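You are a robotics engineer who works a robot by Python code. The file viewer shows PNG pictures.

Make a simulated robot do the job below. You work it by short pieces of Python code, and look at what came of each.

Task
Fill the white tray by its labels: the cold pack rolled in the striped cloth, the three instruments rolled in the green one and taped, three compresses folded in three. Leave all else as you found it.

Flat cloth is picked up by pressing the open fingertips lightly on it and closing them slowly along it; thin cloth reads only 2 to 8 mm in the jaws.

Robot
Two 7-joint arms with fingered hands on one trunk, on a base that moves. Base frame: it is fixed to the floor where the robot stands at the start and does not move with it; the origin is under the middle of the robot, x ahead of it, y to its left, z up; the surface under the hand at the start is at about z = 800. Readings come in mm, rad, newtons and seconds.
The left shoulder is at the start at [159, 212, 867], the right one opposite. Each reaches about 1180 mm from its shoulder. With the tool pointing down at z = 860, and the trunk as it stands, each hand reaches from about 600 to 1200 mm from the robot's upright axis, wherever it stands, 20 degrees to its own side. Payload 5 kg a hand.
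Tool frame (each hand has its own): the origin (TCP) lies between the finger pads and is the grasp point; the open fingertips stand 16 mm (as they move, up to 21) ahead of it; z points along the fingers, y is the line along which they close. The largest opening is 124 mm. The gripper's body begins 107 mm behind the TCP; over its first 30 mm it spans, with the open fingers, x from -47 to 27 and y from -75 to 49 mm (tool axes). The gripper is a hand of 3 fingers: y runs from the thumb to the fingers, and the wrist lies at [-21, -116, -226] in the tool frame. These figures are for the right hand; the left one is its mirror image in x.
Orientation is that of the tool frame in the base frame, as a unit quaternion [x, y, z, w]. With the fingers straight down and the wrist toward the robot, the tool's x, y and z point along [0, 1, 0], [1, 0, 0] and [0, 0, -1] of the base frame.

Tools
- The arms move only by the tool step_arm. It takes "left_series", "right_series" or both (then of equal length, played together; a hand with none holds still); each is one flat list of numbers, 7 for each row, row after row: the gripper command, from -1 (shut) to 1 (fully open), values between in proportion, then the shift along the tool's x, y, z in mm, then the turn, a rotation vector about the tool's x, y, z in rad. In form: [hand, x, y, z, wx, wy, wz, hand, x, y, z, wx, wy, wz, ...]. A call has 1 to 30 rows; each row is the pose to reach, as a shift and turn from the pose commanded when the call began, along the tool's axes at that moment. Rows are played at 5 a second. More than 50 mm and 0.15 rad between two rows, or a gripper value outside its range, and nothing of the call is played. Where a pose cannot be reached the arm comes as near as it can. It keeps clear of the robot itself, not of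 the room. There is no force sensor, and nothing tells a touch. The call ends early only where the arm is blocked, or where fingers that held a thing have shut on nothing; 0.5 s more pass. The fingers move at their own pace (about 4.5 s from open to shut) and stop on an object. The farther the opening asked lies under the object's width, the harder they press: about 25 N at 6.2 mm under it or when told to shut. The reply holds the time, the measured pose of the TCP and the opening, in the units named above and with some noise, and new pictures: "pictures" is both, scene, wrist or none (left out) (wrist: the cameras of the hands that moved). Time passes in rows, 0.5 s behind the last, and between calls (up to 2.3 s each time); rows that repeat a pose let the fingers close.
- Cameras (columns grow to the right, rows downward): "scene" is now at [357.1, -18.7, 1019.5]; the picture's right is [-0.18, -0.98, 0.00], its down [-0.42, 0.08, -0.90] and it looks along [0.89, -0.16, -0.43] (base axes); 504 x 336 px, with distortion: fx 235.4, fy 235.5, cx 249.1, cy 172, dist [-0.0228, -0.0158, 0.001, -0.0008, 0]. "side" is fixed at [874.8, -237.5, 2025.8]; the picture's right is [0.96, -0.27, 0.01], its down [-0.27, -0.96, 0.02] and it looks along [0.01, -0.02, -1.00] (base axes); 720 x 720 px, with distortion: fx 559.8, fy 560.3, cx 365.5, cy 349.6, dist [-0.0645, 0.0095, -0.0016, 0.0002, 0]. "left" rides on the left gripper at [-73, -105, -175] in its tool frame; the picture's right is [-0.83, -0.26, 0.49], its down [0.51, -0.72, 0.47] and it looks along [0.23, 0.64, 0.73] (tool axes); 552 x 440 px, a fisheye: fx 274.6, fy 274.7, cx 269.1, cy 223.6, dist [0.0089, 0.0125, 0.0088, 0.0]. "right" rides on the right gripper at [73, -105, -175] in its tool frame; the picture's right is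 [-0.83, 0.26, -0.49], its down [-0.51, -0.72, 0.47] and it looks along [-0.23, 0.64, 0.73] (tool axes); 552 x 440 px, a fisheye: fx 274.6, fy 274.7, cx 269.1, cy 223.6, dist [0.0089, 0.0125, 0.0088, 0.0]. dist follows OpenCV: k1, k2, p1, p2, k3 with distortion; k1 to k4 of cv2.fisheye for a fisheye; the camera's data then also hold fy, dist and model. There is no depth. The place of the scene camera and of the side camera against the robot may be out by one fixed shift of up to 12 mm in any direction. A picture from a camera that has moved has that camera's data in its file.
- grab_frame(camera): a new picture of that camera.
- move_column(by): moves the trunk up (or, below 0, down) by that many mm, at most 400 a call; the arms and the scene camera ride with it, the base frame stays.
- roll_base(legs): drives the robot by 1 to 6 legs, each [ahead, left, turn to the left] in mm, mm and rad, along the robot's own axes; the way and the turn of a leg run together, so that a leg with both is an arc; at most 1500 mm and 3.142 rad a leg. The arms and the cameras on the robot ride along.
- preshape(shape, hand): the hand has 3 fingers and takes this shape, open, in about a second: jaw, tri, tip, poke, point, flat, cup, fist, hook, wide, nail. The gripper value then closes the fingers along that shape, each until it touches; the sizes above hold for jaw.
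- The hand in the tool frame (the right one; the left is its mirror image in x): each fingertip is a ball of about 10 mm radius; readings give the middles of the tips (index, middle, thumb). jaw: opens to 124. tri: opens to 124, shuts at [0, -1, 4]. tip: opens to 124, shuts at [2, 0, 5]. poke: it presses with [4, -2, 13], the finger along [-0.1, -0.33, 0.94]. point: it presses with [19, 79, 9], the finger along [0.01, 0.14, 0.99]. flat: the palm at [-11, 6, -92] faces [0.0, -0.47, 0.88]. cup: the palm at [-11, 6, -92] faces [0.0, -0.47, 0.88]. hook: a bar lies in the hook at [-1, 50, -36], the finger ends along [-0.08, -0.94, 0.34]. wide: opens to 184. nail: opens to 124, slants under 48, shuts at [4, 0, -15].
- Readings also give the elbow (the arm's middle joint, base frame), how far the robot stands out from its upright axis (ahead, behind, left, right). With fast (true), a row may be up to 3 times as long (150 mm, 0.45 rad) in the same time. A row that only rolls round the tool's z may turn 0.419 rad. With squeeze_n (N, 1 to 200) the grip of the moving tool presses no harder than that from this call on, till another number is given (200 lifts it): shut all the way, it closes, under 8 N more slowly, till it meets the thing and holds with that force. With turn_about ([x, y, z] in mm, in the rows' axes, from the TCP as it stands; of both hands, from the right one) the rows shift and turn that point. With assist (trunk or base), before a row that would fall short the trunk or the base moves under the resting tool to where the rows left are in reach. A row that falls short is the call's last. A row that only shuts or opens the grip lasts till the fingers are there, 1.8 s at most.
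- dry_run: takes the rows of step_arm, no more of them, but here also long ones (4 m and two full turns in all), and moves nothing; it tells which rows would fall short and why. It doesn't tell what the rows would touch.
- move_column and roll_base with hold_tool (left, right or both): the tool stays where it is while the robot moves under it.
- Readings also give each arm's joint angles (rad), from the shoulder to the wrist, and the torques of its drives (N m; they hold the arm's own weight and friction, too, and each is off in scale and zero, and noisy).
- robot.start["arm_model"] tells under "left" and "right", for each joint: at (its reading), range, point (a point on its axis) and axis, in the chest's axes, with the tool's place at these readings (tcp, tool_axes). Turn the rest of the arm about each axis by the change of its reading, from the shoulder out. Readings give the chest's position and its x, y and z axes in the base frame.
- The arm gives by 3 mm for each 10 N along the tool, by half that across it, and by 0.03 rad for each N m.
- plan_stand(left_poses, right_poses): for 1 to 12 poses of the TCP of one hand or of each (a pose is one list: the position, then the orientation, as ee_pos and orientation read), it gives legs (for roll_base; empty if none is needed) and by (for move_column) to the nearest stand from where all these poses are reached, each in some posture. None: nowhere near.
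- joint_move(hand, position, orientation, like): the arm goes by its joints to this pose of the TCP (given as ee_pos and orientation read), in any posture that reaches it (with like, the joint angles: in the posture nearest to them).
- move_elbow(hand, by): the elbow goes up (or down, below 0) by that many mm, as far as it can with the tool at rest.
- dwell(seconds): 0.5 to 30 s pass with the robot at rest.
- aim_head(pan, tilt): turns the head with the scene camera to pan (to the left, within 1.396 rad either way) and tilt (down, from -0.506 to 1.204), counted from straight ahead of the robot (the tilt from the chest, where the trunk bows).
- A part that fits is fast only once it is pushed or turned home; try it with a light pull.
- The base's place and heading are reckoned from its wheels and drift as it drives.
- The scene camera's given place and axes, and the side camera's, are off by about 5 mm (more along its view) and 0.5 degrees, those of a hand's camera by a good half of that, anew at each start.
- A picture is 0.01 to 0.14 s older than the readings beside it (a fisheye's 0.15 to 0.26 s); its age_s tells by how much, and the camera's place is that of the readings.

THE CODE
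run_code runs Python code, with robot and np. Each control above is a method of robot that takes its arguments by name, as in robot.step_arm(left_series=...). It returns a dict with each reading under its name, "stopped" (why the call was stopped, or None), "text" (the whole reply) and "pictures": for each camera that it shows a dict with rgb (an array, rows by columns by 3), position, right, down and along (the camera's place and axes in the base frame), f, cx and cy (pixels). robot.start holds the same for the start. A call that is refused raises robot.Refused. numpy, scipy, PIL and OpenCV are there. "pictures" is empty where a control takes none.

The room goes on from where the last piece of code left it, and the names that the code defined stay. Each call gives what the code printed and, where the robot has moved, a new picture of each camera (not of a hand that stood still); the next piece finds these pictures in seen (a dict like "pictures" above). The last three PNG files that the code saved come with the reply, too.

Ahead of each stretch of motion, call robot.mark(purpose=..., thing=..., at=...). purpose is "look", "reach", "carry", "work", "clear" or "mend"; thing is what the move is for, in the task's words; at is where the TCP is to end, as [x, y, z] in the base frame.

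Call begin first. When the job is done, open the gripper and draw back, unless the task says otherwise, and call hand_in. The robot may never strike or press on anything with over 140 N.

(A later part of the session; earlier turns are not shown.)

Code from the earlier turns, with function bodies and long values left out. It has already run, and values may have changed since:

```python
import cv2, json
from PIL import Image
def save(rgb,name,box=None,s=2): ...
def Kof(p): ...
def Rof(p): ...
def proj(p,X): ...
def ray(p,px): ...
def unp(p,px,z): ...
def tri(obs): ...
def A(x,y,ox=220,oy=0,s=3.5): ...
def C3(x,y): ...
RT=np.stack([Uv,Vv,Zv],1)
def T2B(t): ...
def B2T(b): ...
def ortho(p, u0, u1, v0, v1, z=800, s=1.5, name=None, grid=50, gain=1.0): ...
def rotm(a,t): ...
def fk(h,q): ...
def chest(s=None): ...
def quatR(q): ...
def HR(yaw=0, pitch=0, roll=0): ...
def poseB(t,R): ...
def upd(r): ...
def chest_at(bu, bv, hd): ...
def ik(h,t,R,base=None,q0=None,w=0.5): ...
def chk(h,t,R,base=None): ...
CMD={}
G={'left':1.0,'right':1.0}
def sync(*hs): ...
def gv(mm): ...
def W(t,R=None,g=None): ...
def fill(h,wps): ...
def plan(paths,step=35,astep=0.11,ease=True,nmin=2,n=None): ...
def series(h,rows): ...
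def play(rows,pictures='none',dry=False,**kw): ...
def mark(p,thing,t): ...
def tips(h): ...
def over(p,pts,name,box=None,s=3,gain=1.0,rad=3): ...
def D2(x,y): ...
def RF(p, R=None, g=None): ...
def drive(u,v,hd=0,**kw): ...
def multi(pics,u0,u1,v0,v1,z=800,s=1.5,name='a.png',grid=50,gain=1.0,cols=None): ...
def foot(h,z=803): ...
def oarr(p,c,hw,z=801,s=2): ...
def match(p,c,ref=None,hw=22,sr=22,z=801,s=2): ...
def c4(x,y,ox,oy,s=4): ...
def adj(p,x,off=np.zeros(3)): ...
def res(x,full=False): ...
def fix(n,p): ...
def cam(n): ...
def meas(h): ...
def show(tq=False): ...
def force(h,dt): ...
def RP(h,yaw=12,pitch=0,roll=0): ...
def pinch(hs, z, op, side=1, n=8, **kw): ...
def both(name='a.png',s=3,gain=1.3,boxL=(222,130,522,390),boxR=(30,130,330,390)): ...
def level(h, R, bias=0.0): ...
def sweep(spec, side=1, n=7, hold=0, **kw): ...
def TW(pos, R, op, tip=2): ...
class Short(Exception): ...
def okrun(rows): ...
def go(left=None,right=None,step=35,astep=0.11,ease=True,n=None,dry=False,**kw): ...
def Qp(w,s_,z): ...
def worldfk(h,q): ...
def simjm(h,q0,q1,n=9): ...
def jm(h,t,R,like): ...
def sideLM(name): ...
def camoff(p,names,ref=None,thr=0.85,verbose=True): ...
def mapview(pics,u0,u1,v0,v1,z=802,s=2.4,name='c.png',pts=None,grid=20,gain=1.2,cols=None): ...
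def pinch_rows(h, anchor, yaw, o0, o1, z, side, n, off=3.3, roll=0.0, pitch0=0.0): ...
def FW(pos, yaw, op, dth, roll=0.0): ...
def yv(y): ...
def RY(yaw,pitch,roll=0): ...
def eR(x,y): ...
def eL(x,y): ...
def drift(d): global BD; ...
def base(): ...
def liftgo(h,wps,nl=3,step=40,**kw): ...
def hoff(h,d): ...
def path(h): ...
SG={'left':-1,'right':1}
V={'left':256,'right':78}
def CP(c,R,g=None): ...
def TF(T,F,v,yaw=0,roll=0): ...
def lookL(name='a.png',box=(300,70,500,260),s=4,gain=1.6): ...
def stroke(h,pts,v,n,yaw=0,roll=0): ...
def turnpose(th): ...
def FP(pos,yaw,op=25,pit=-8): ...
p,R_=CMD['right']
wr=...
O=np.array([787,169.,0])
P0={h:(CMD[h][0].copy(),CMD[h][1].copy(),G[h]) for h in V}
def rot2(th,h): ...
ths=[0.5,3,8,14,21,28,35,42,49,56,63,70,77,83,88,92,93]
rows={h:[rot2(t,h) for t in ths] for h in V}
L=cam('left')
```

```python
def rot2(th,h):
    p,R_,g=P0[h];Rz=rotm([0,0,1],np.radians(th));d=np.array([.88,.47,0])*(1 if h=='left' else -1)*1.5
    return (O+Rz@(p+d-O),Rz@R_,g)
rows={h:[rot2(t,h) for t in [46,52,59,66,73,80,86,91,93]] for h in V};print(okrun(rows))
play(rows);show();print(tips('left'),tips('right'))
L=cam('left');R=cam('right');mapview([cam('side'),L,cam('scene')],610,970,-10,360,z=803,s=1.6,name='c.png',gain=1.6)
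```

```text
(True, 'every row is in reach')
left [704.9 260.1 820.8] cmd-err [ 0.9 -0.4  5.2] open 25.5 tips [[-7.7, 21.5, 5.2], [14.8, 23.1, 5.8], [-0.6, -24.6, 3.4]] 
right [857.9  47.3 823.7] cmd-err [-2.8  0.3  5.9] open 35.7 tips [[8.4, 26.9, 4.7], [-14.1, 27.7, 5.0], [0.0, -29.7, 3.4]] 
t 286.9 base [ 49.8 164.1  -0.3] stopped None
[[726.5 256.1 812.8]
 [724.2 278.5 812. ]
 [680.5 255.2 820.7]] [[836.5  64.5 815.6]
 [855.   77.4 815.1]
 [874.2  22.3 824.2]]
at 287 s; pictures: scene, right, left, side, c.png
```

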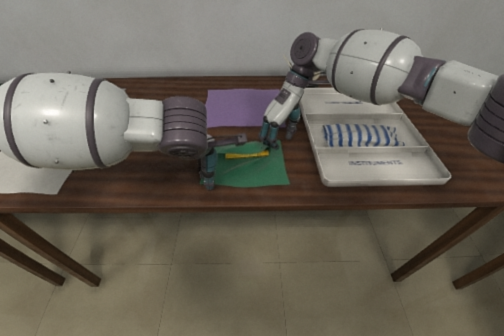

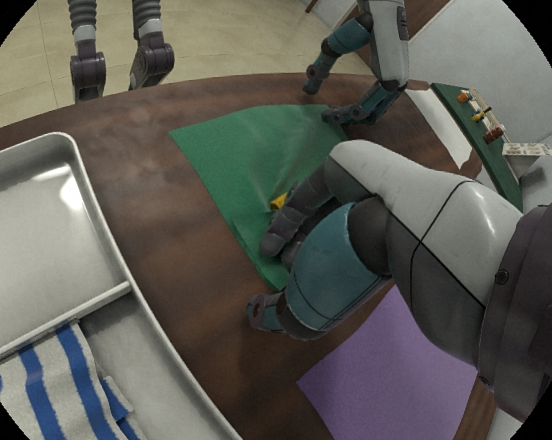

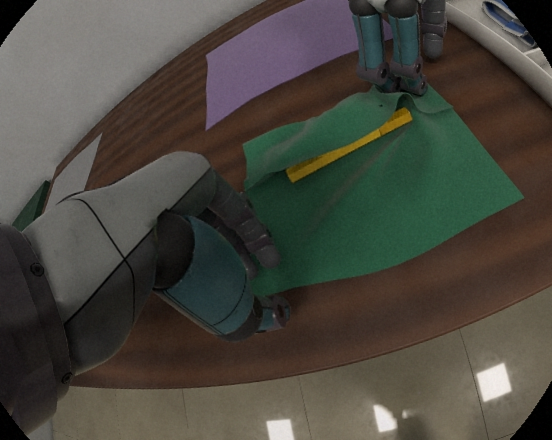

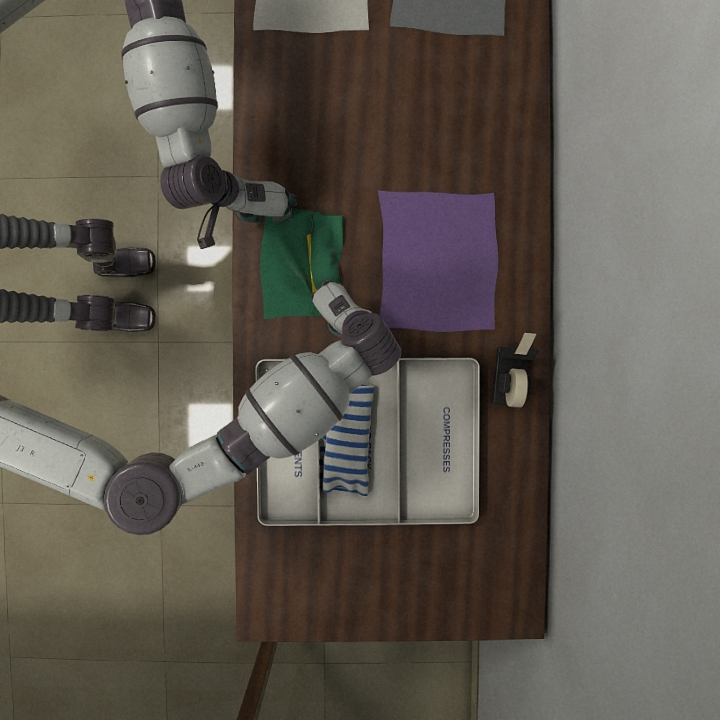

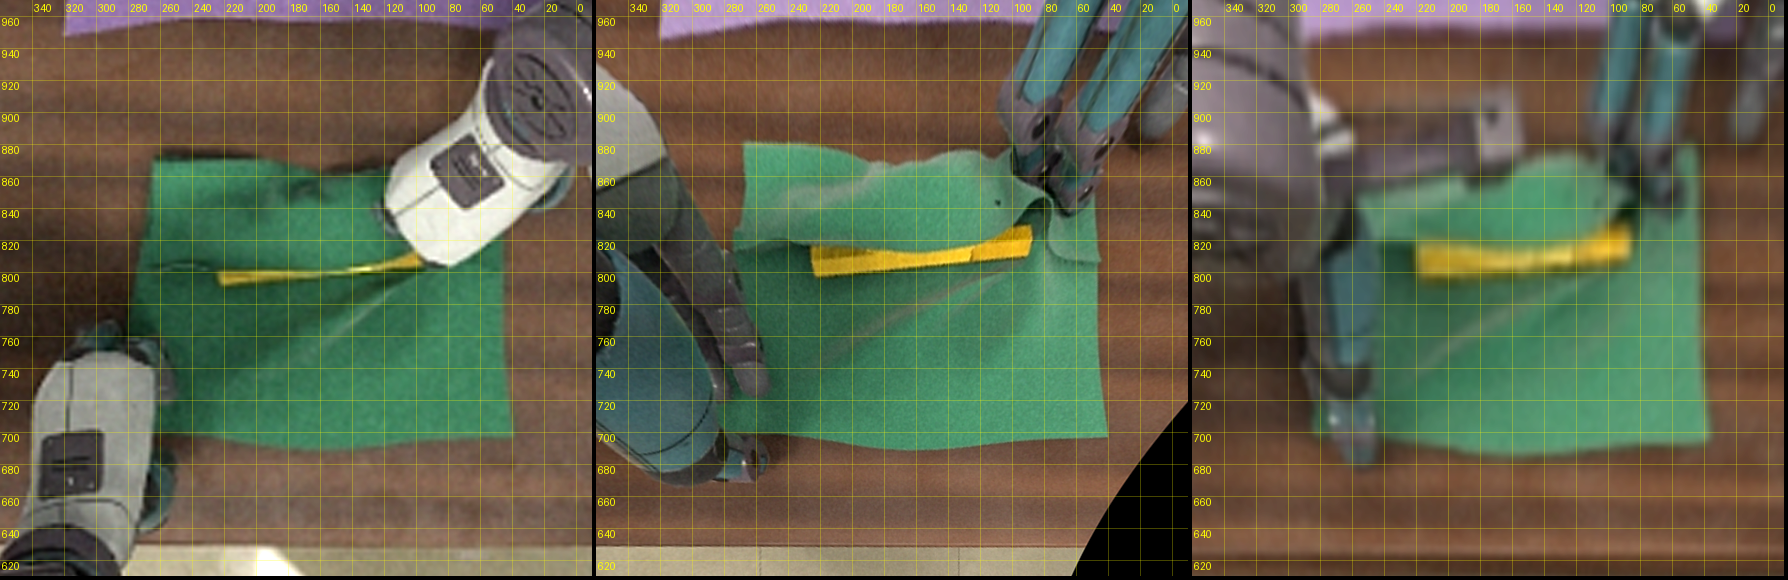

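```python
mark('reach','green cloth tail edge',[700,70,820])
V={'left':254,'right':74};U0={'left':740,'right':737}
def RQ(h,pit):
    f=np.clip(pit/42,0,1);return rotm([0,0,1],np.radians(SG[h]*6*f))@RP(h,12*(1-f),pit)
p,R_=CMD['right'];pl,Rl=CMD['left']
wr=[W(p+[0,0,26]),FP([800,66,852],80,46),FP([750,72,842],25,56),TW([U0['right'],V['right'],826],RQ('right',-6),58,0),TW([U0['right'],V['right'],808],RQ('right',-6),58,0)]
wl=[W(pl+[0,0,12]),FP([732,262,826],0,40),FP([738,256,826],-10,54),TW([U0['left'],V['left'],822],RQ('left',-6),58,0),TW([U0['left'],V['left'],808],RQ('left',-6),58,0)]
go(right=wr,left=wl,step=22,astep=0.135,squeeze_n=20);show();print(tips('left'),tips('right'))
L=cam('left');R=cam('right');mapview([cam('side'),L,R],610,930,0,330,z=803,s=1.8,name='c.png',gain=1.6)
```

```text
left [702.6 261.5 821.7] cmd-err [ 0.  -0.6  4.8] open 57.4 tips [[-8.7, 38.2, 4.9], [15.9, 38.1, 3.7], [-0.2, -39.2, 3.3]] 
right [699.1  66.6 823.5] cmd-err [-0.4  0.7  6.6] open 56.6 tips [[9.1, 37.3, 5.5], [-15.7, 37.8, 5.1], [-0.8, -39.0, 2.6]] 
t 291.3 base [ 49.8 164.1  -0.3] stopped None
[[737.6 245.1 813.5]
 [742.7 269.1 814.2]
 [664.1 269.5 822. ]] [[733.1  83.2 815. ]
 [738.8  59.  814.9]
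 [661.1  57.7 824.3]]
at 291 s; pictures: scene, right, left, side, c.png
```

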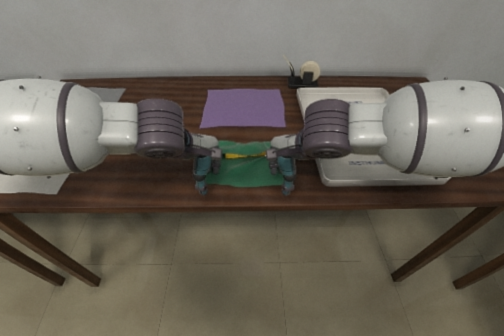

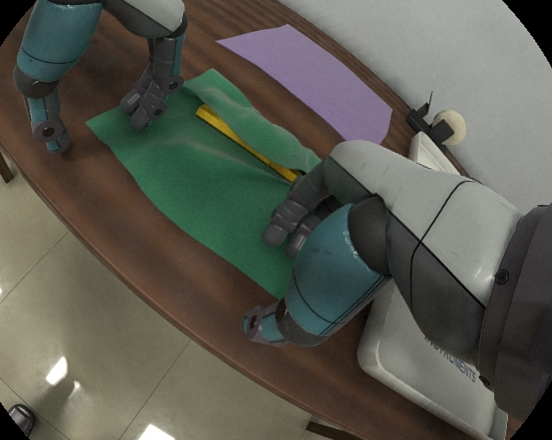

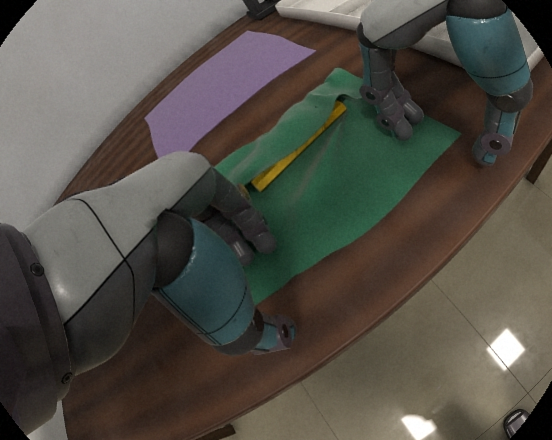

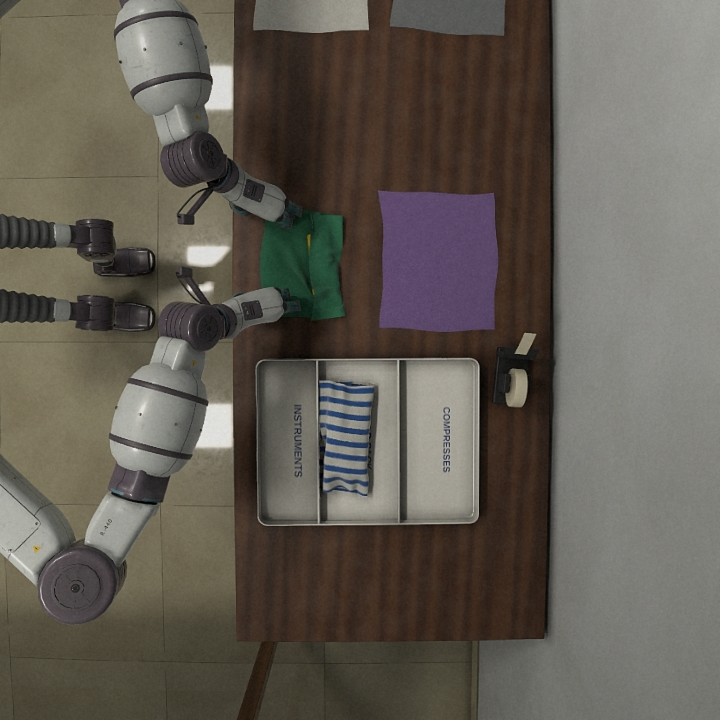

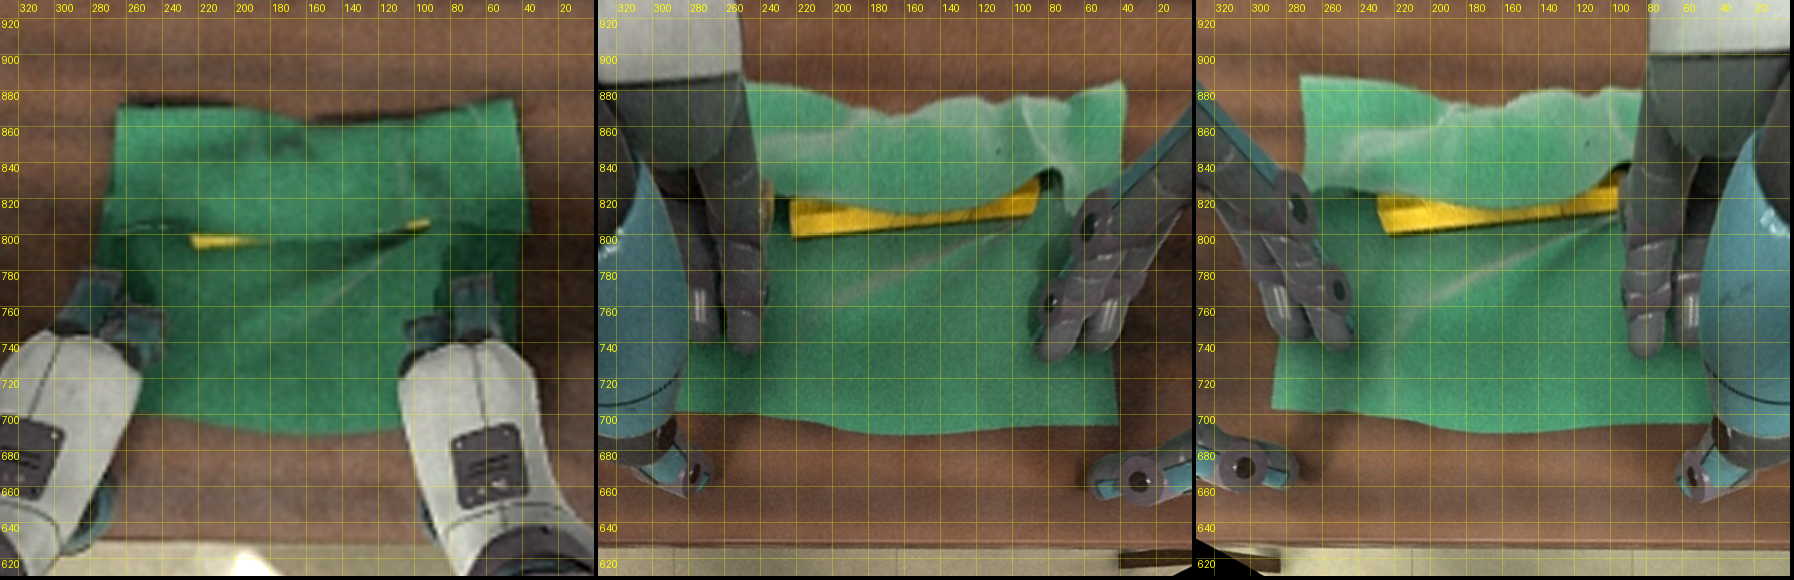

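```python
mark('work','green cloth tail edge over the table edge',[605,72,790])
Z0={'left':810,'right':811}
rows={h:[] for h in V}
for h in V:
    for f,pit in[(0.03,-6),(0.1,-6),(0.19,-6),(0.28,-6),(0.37,-6),(0.46,-5),(0.54,-1),(0.61,5),(0.68,12),(0.75,19),(0.82,26),(0.89,33),(0.95,39),(1,42)]:
        rows[h].append(TW([U0[h]+(639-U0[h])*f,V[h]-SG[h]*2*min(1,f*4),Z0[h]+(808.3-Z0[h])*max(0,pit)/42],RQ(h,pit),58,0))
print(okrun(rows));play(rows);show()
for h in V: print(tips(h))
L,R=both('a.png',s=2.2,gain=1.5,boxL=(180,60,552,400),boxR=(0,60,372,400))
mapview([cam('scene'),cam('side')],580,840,0,330,z=802,s=2.2,name='c.png',gain=1.5)
```

```text
(True, 'every row is in reach')
left [607.  258.3 789. ] cmd-err [ 0.2 -1.1  3.1] open 59.7 tips [[-8.5, 40.4, 4.7], [15.9, 40.2, 5.1], [-0.2, -39.2, 3.3]] 
right [606.   69.3 789.4] cmd-err [-0.8  0.7  3.5] open 58.9 tips [[8.1, 39.0, 5.2], [-15.9, 40.2, 5.7], [0.0, -39.6, 3.3]] 
t 294.7 base [ 49.8 164.1  -0.3] stopped None
[[638.8 246.3 813. ]
 [641.5 270.5 812.6]
 [580.6 261.  760. ]]
[[637.1  80.7 812.2]
 [640.8  56.9 812.6]
 [579.4  66.5 760.1]]
at 295 s; pictures: scene, right, left, side, a.png, c.png
```

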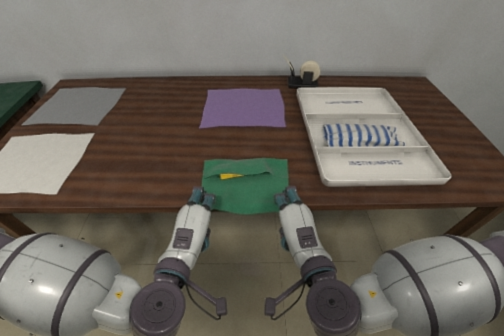

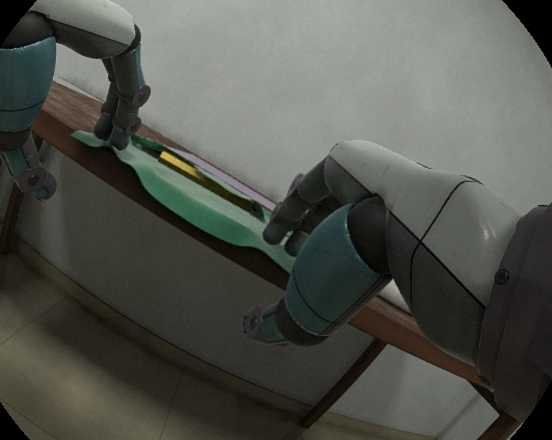

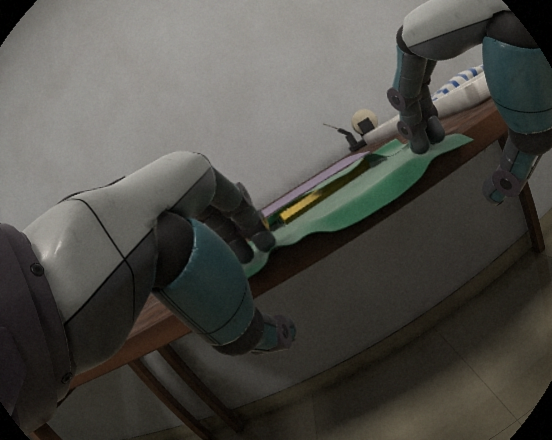

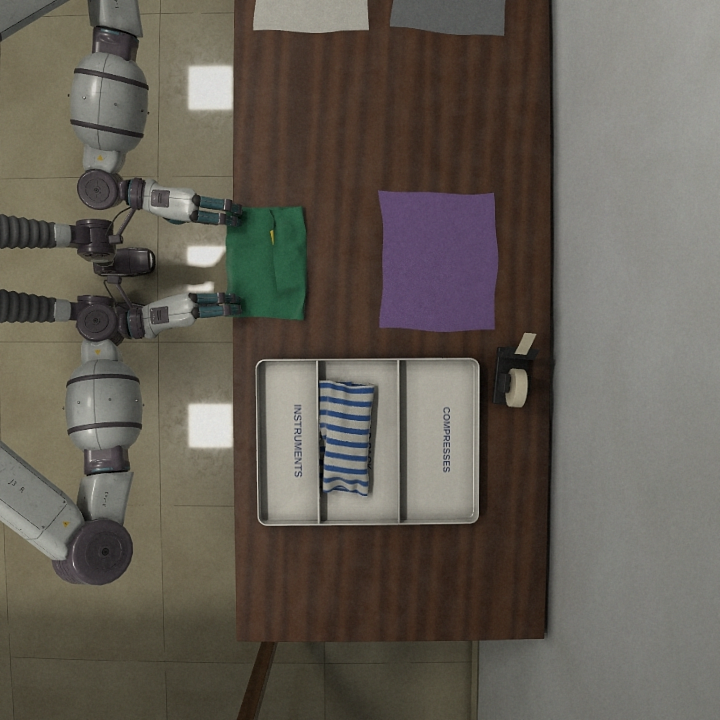

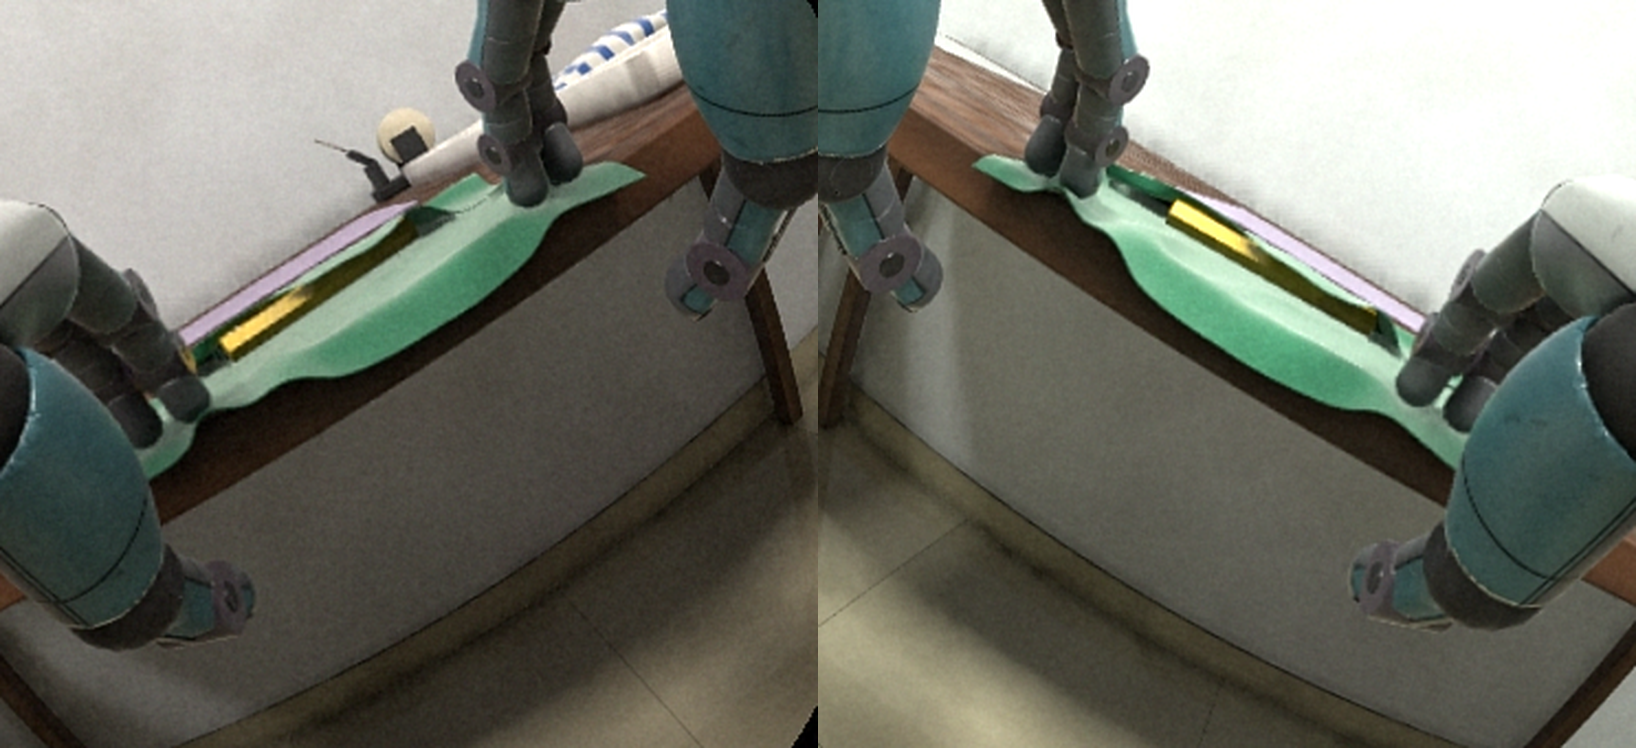

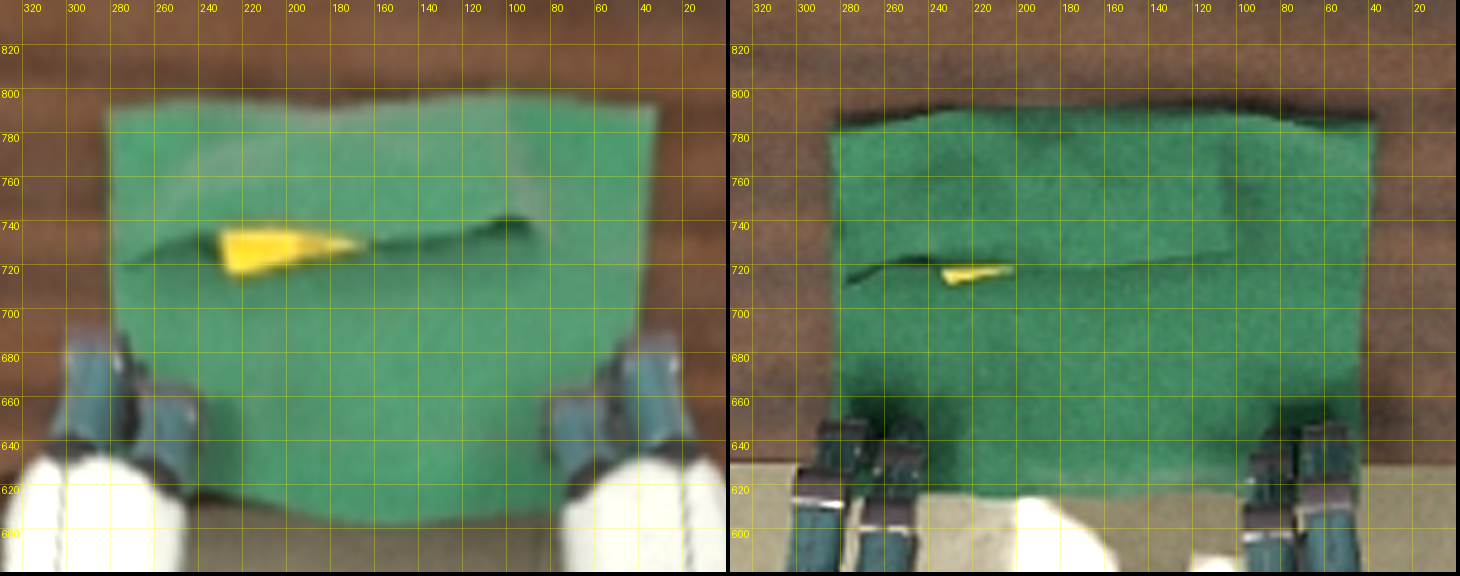

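```python
mark('reach','green cloth tail edge',[622,72,814])
V={'left':256,'right':72};RH={h:RQ(h,42) for h in V}
rows={h:[] for h in V}
for h in V:
    for u in(636,633,631.5): rows[h].append(TW([u,V[h],808.3],RH[h],58,0))
    for i in range(1,9):
        f=i/8;rows[h].append(TW([633+3*min(1,2*f),V[h],814.5],RH[h],58+(14-58)*f,0))
    for f in(1/3,2/3,1): rows[h].append(TW([636-3*f,V[h],814.5+1.5*f],RH[h],14*(1-f),0))
    rows[h][-1]=(rows[h][-1][0],RH[h],-1);rows[h]+=[rows[h][-1]]*2
print(okrun(rows));play(rows);show()
for h in V: print(tips(h))
L,R=both('a.png',s=2.2,gain=1.5,boxL=(180,60,552,400),boxR=(0,60,372,400))
mapview([cam('scene'),cam('side')],580,840,0,330,z=802,s=2.2,name='c.png',gain=1.5)
```

```text
(True, 'every row is in reach')
left [621.3 256.5 814.3] cmd-err [-1.  -0.6  1.3] open 6.8 tips [[-7.9, 2.3, 5.5], [16.1, 38.9, 3.8], [0.0, -11.0, 4.8]] 
right [620.7  70.9 814.7] cmd-err [-1.5  0.   1.7] open 0.0 tips [[8.1, 5.7, 5.0], [-15.6, 6.3, 5.6], [-0.1, -8.8, 3.8]] 
t 298.4 base [ 49.8 164.1  -0.3] stopped None
[[625.8 248.1 811.8]
 [654.2 269.2 837.6]
 [616.4 257.1 803.4]]
[[627.4  79.8 814.8]
 [630.8  56.3 814.9]
 [616.8  70.3 806. ]]
at 300 s; pictures: scene, right, left, side, a.png, c.png
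```

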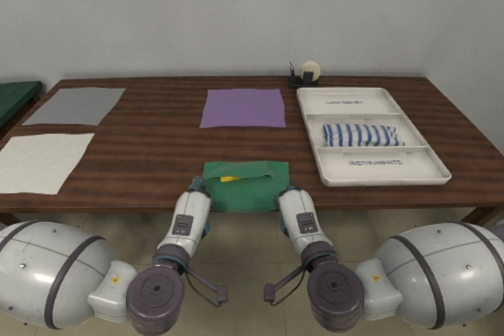

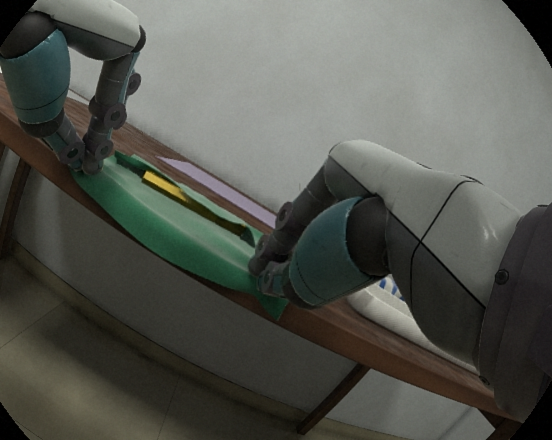

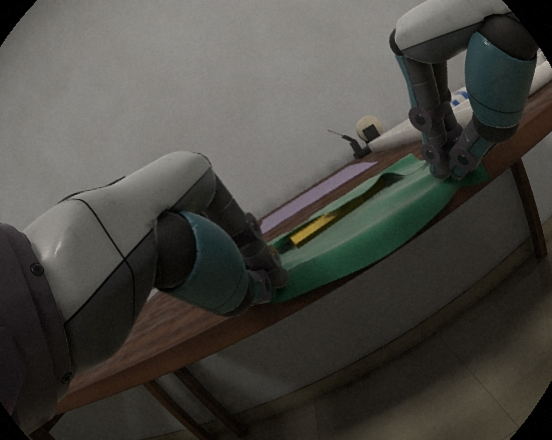

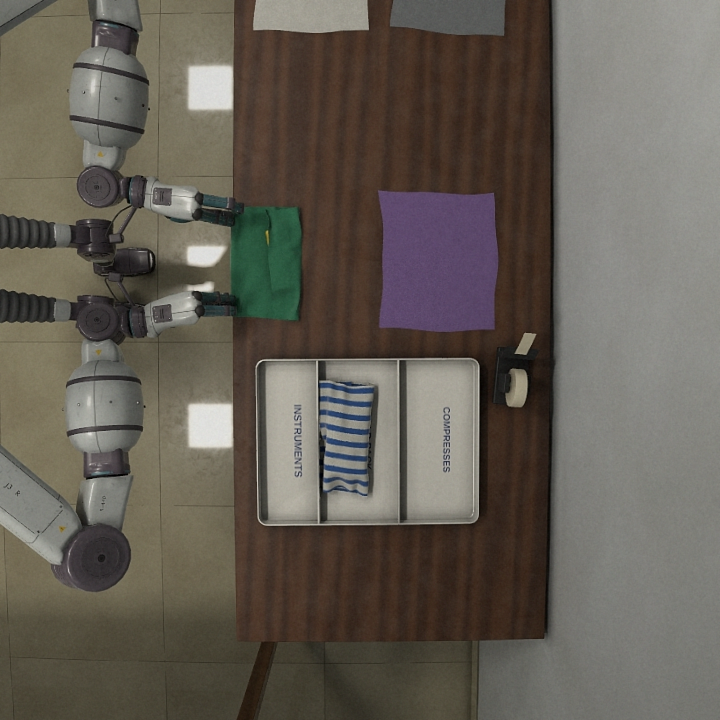

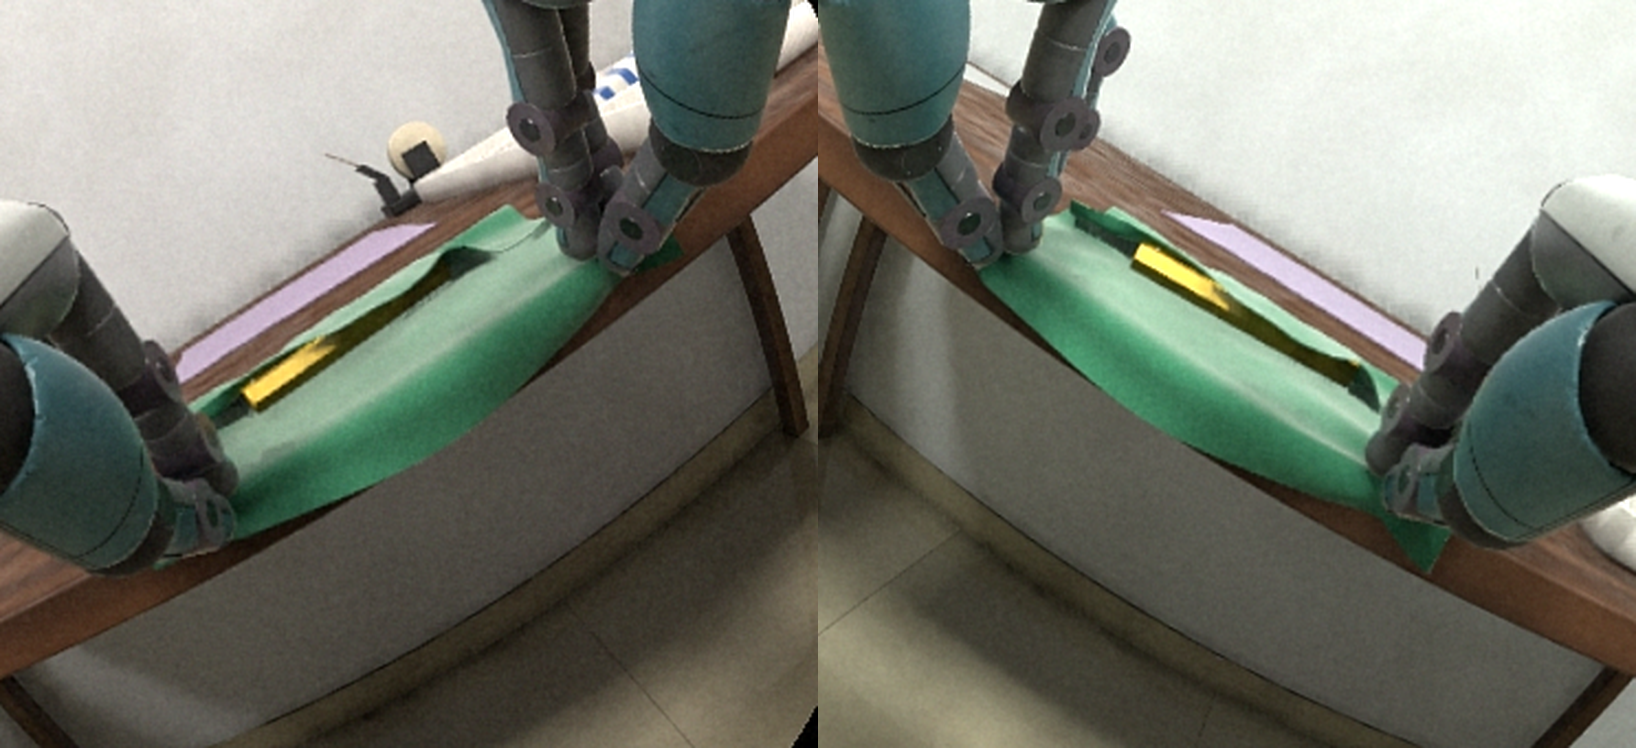

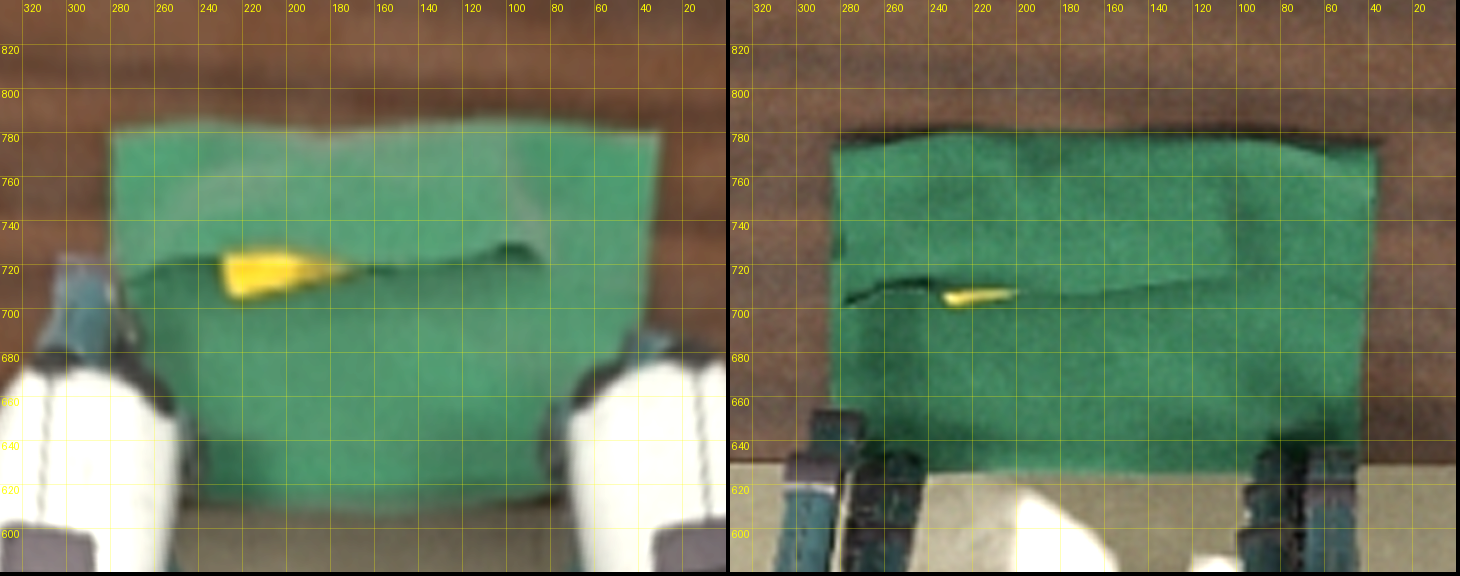

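```python
L=cam('left');R=cam('right')
def zoom4(name,L,R,s=5,gain=1.9,bx=((210,220,330,330),(400,120,520,230),(40,110,160,220),(215,225,335,335))):
    ims=[Image.fromarray(np.clip(p['rgb']*gain,0,255).astype(np.uint8)).crop(b).resize((120*s,110*s),Image.LANCZOS) for p,b in zip((L,L,R,R),bx)]
    O=Image.new('RGB',(240*s,220*s))
    for i,im in enumerate(ims): O.paste(im,((i%2)*120*s,(i//2)*110*s))
    O.save(name)
zoom4('a.png',L,R)
```

```text
at 300 s; pictures: a.png
```

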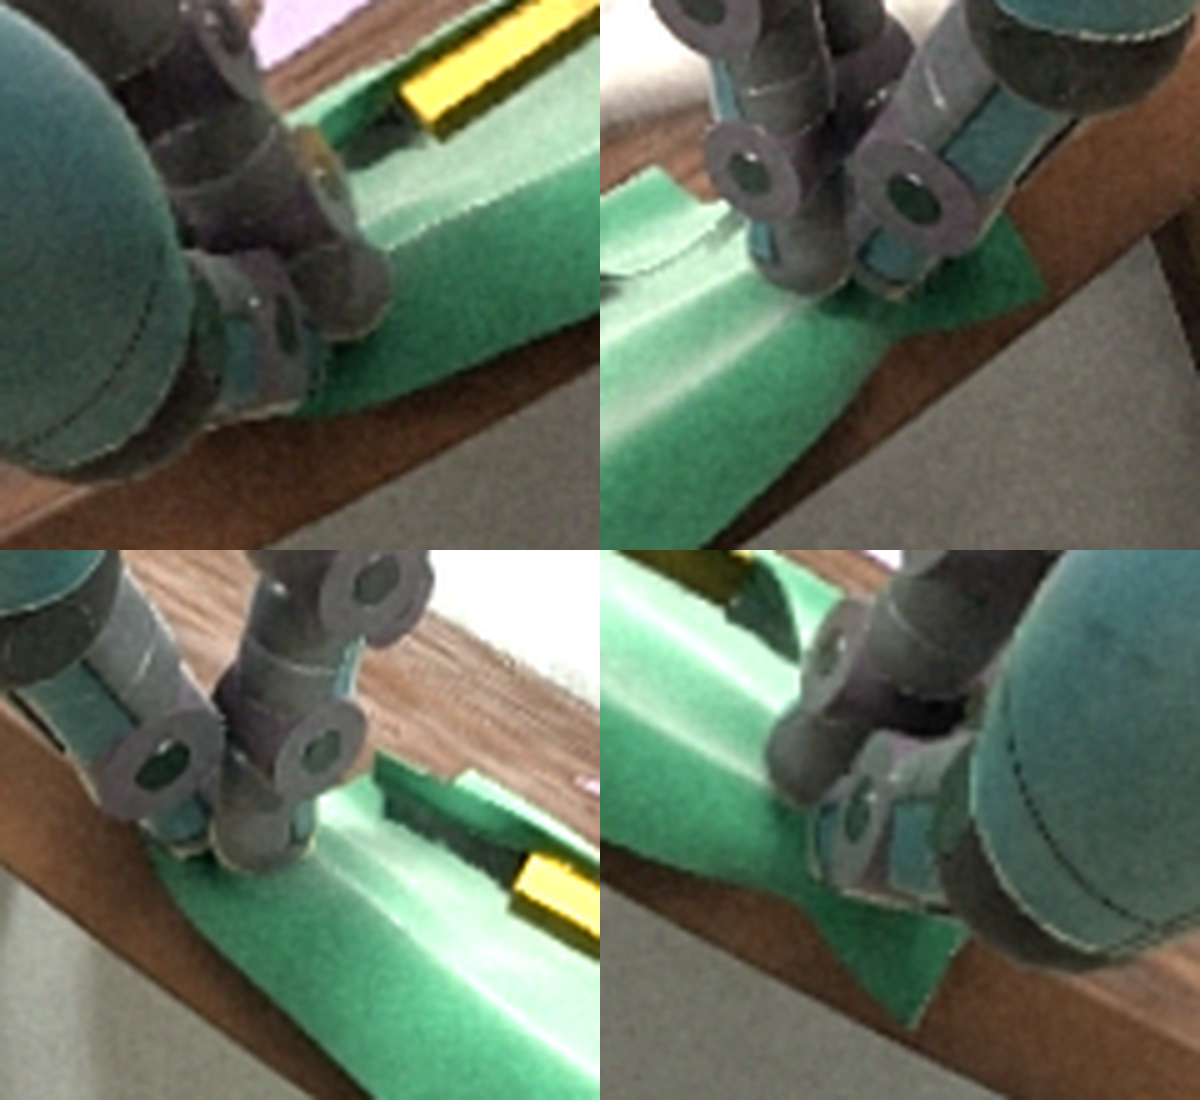

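```python
mark('mend','green cloth tail edge',[612,72,790])
rows={h:[] for h in V}
for h in V:
    for i in range(1,9):
        f=i/8;rows[h].append(TW([633+3*f,V[h],817],RH[h],46*f,0))
    for u,z in((636,813),(637,808.5),(641,808.3),(645,808.3),(646,808.3)): rows[h].append(TW([u,V[h],z],RH[h],46,0))
print(okrun(rows));play(rows);show()
for h in V: print(tips(h))
L,R=both('a.png',s=2.2,gain=1.5,boxL=(180,60,552,400),boxR=(0,60,372,400))
mapview([cam('scene'),cam('side')],580,840,0,330,z=802,s=2.2,name='c.png',gain=1.5)
```

```text
(True, 'every row is in reach')
left [617.1 258.3 793.2] cmd-err [-1.2 -0.6  3.3] open 47.1 tips [[-7.4, 33.4, 5.3], [16.4, 33.7, 4.9], [-0.3, -34.3, 3.8]] 
right [616.   68.9 794.2] cmd-err [-2.3 -0.2  4.3] open 46.4 tips [[7.9, 33.3, 6.3], [-16.0, 33.5, 4.8], [-1.1, -33.3, 2.2]] 
t 303.5 base [ 49.9 164.1  -0.3] stopped None
[[644.2 247.9 812. ]
 [646.7 271.6 812.6]
 [594.6 260.4 767.1]]
[[643.7  79.8 812.2]
 [645.4  55.9 813.5]
 [593.3  65.3 770. ]]
at 303 s; pictures: scene, right, left, side, a.png, c.png
```

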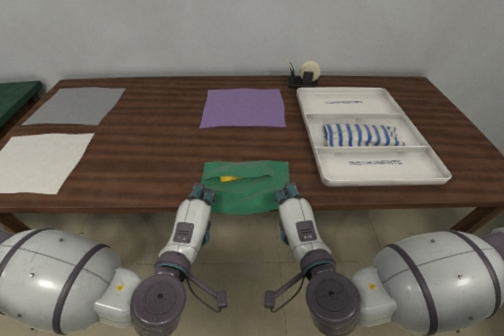

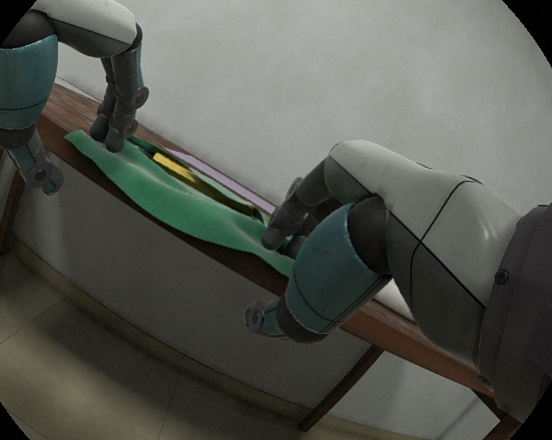

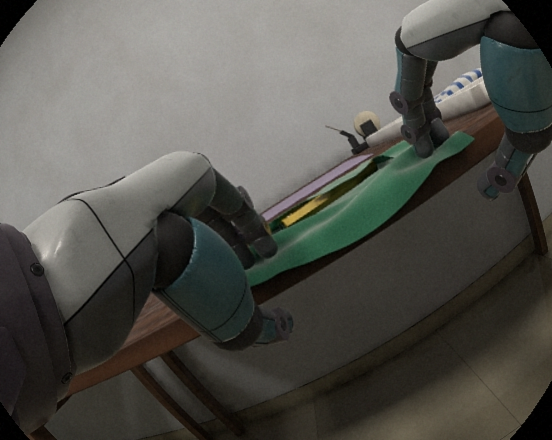

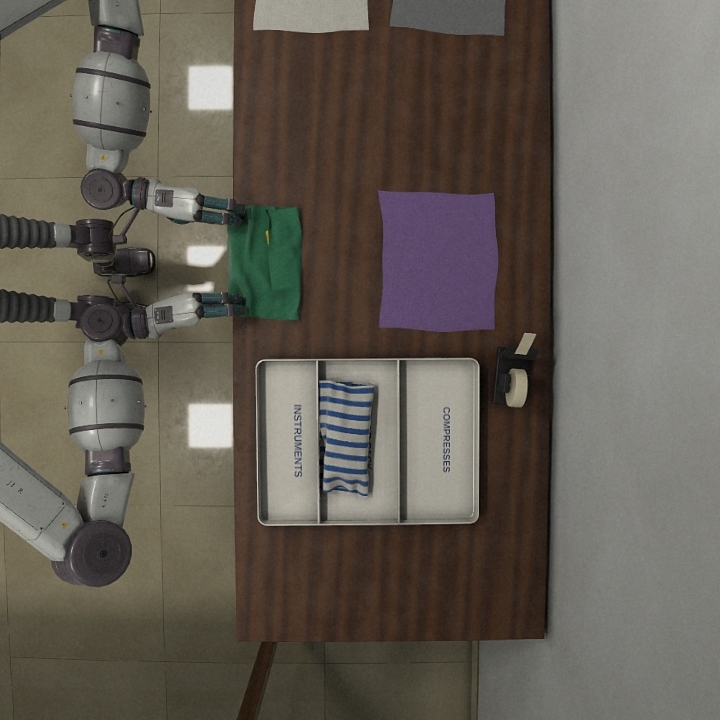

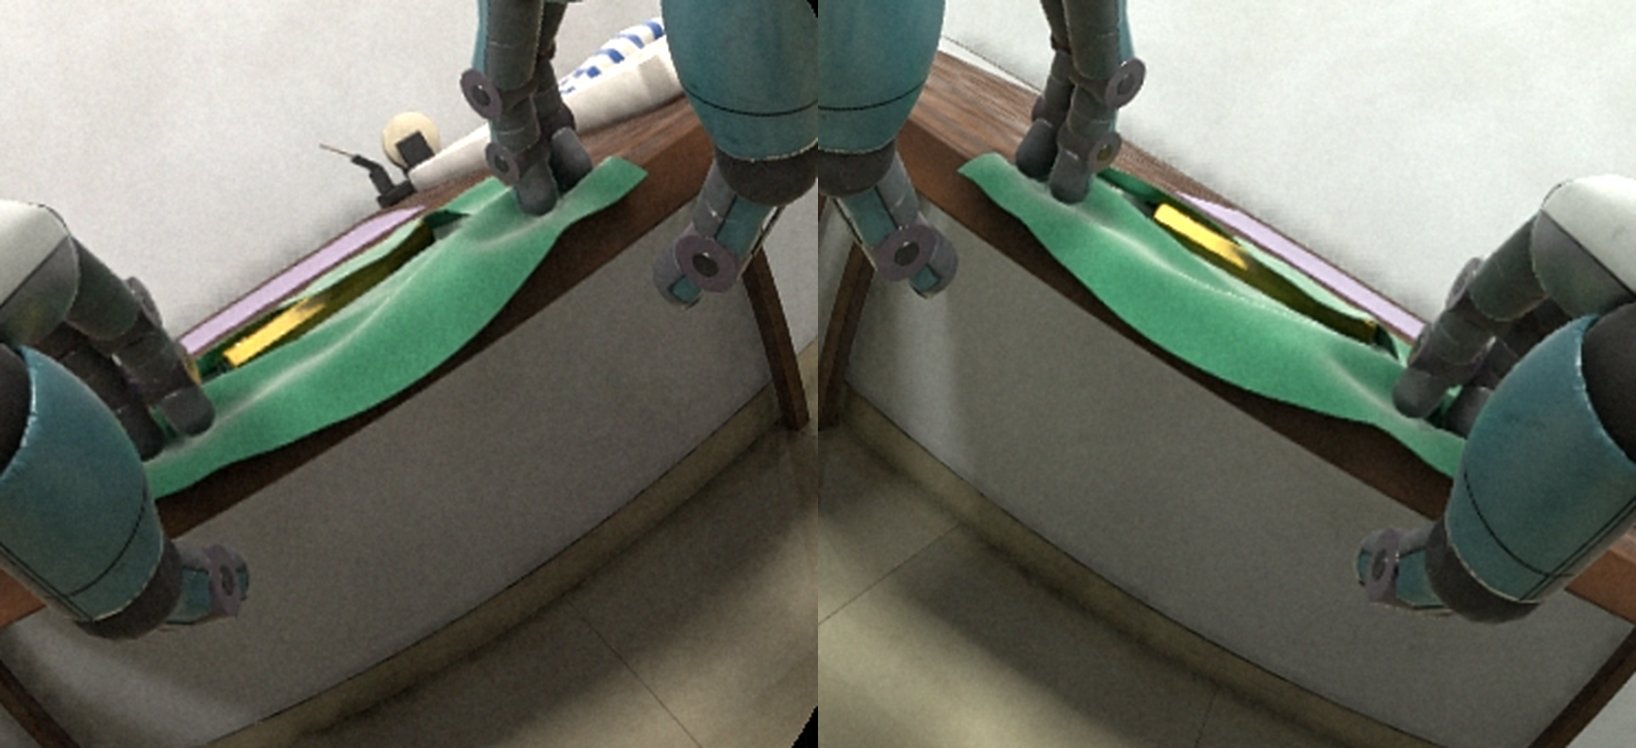

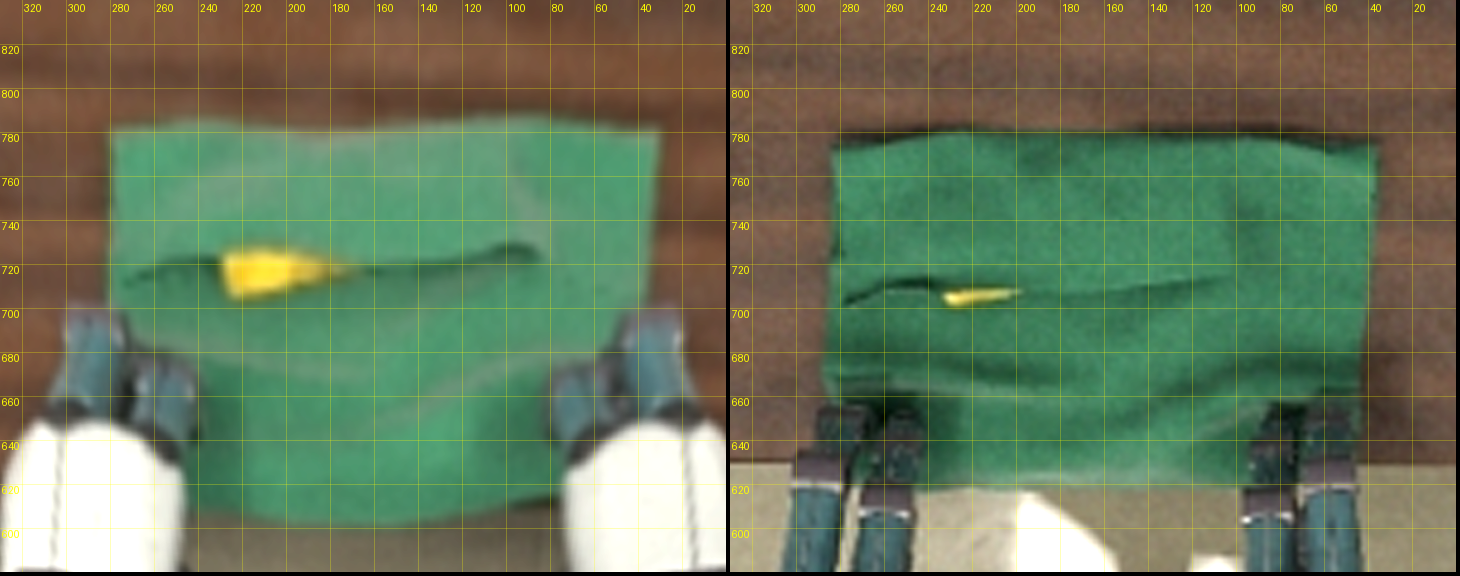

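```python
def edge_low(p,x0,x1,y0,y1,step=4):
    a=p['rgb'].astype(float);g=a[...,1]-a[...,0];o=[]
    for x in range(x0,x1,step):
        ys=np.where(cv2.blur(g,(1,1))[y0:y1,x]>12)[0]
        if len(ys): o.append((x,y0+ys.max()+.5))
    return np.array(o)
def hit(p,px,ax,val):
    D=RT.T@ray(p,px)[0];c=B2T(p['position']);return c+D*(val-c[ax])/D[ax]
for nm,p,b in(('R',R,(64,150,120,260)),('L',L,(395,476,120,240))):
    print(nm,B2T(p['position']))
    for px in edge_low(p,*b,step=7): print(px,np.round(hit(p,px,0,617),1))
print(hit(R,(64,138.2),1,287),hit(L,(474,139),1,44))
zoom4('a.png',L,R,bx=((210,220,330,330),(390,100,510,210),(30,100,150,210),(215,225,335,335)))
Sd=cam('side');mapview([Sd],590,680,10,320,z=795,s=5,name='c.png',gain=1.5,grid=10)
```

```text
R [413.2 122.  851.8]
[ 64.  137.5] [617.  282.1 797.1]
[ 71.  142.5] [617.  272.5 797. ]
[ 78.  149.5] [617.  262.3 795.5]
[ 85.  155.5] [617.  252.9 794.7]
[ 92.  160.5] [617.  244.3 794.5]
[ 99.  168.5] [617.  234.6 792.3]
[106.  175.5] [617.  225.7 790.7]
[113.  182.5] [617.  217.  789.2]
[120.  189.5] [617.  208.5 787.6]
[127.  195.5] [617.  200.6 786.7]
[134.  201.5] [617.  192.9 785.8]
[141.  207.5] [617.  185.3 784.9]
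[148.  212.5] [617.  178.1 784.6]
L [413.1 205.1 853.5]
[395.  213.5] [617.  143.7 785. ]
[402.  206.5] [617.  135.8 786.6]
[409.  198.5] [617.  127.2 788.8]
[416.  190.5] [617.  118.5 791. ]
[423.  181.5] [617.  109.2 793.9]
[430.  172.5] [617.   99.6 796.7]
[437.  163.5] [617.   89.7 799.6]
[444.  158.5] [617.   81.3 799.7]
[451.  155.5] [617.   73.5 798.4]
[458.  152.5] [617.   65.4 797. ]
[465.  146.5] [617.   55.7 797.7]
[472.  140.5] [617.   45.5 798.5]
[623.7 287.  794.8] [615.4  44.  798.9]
at 303 s; pictures: a.png, c.png
```

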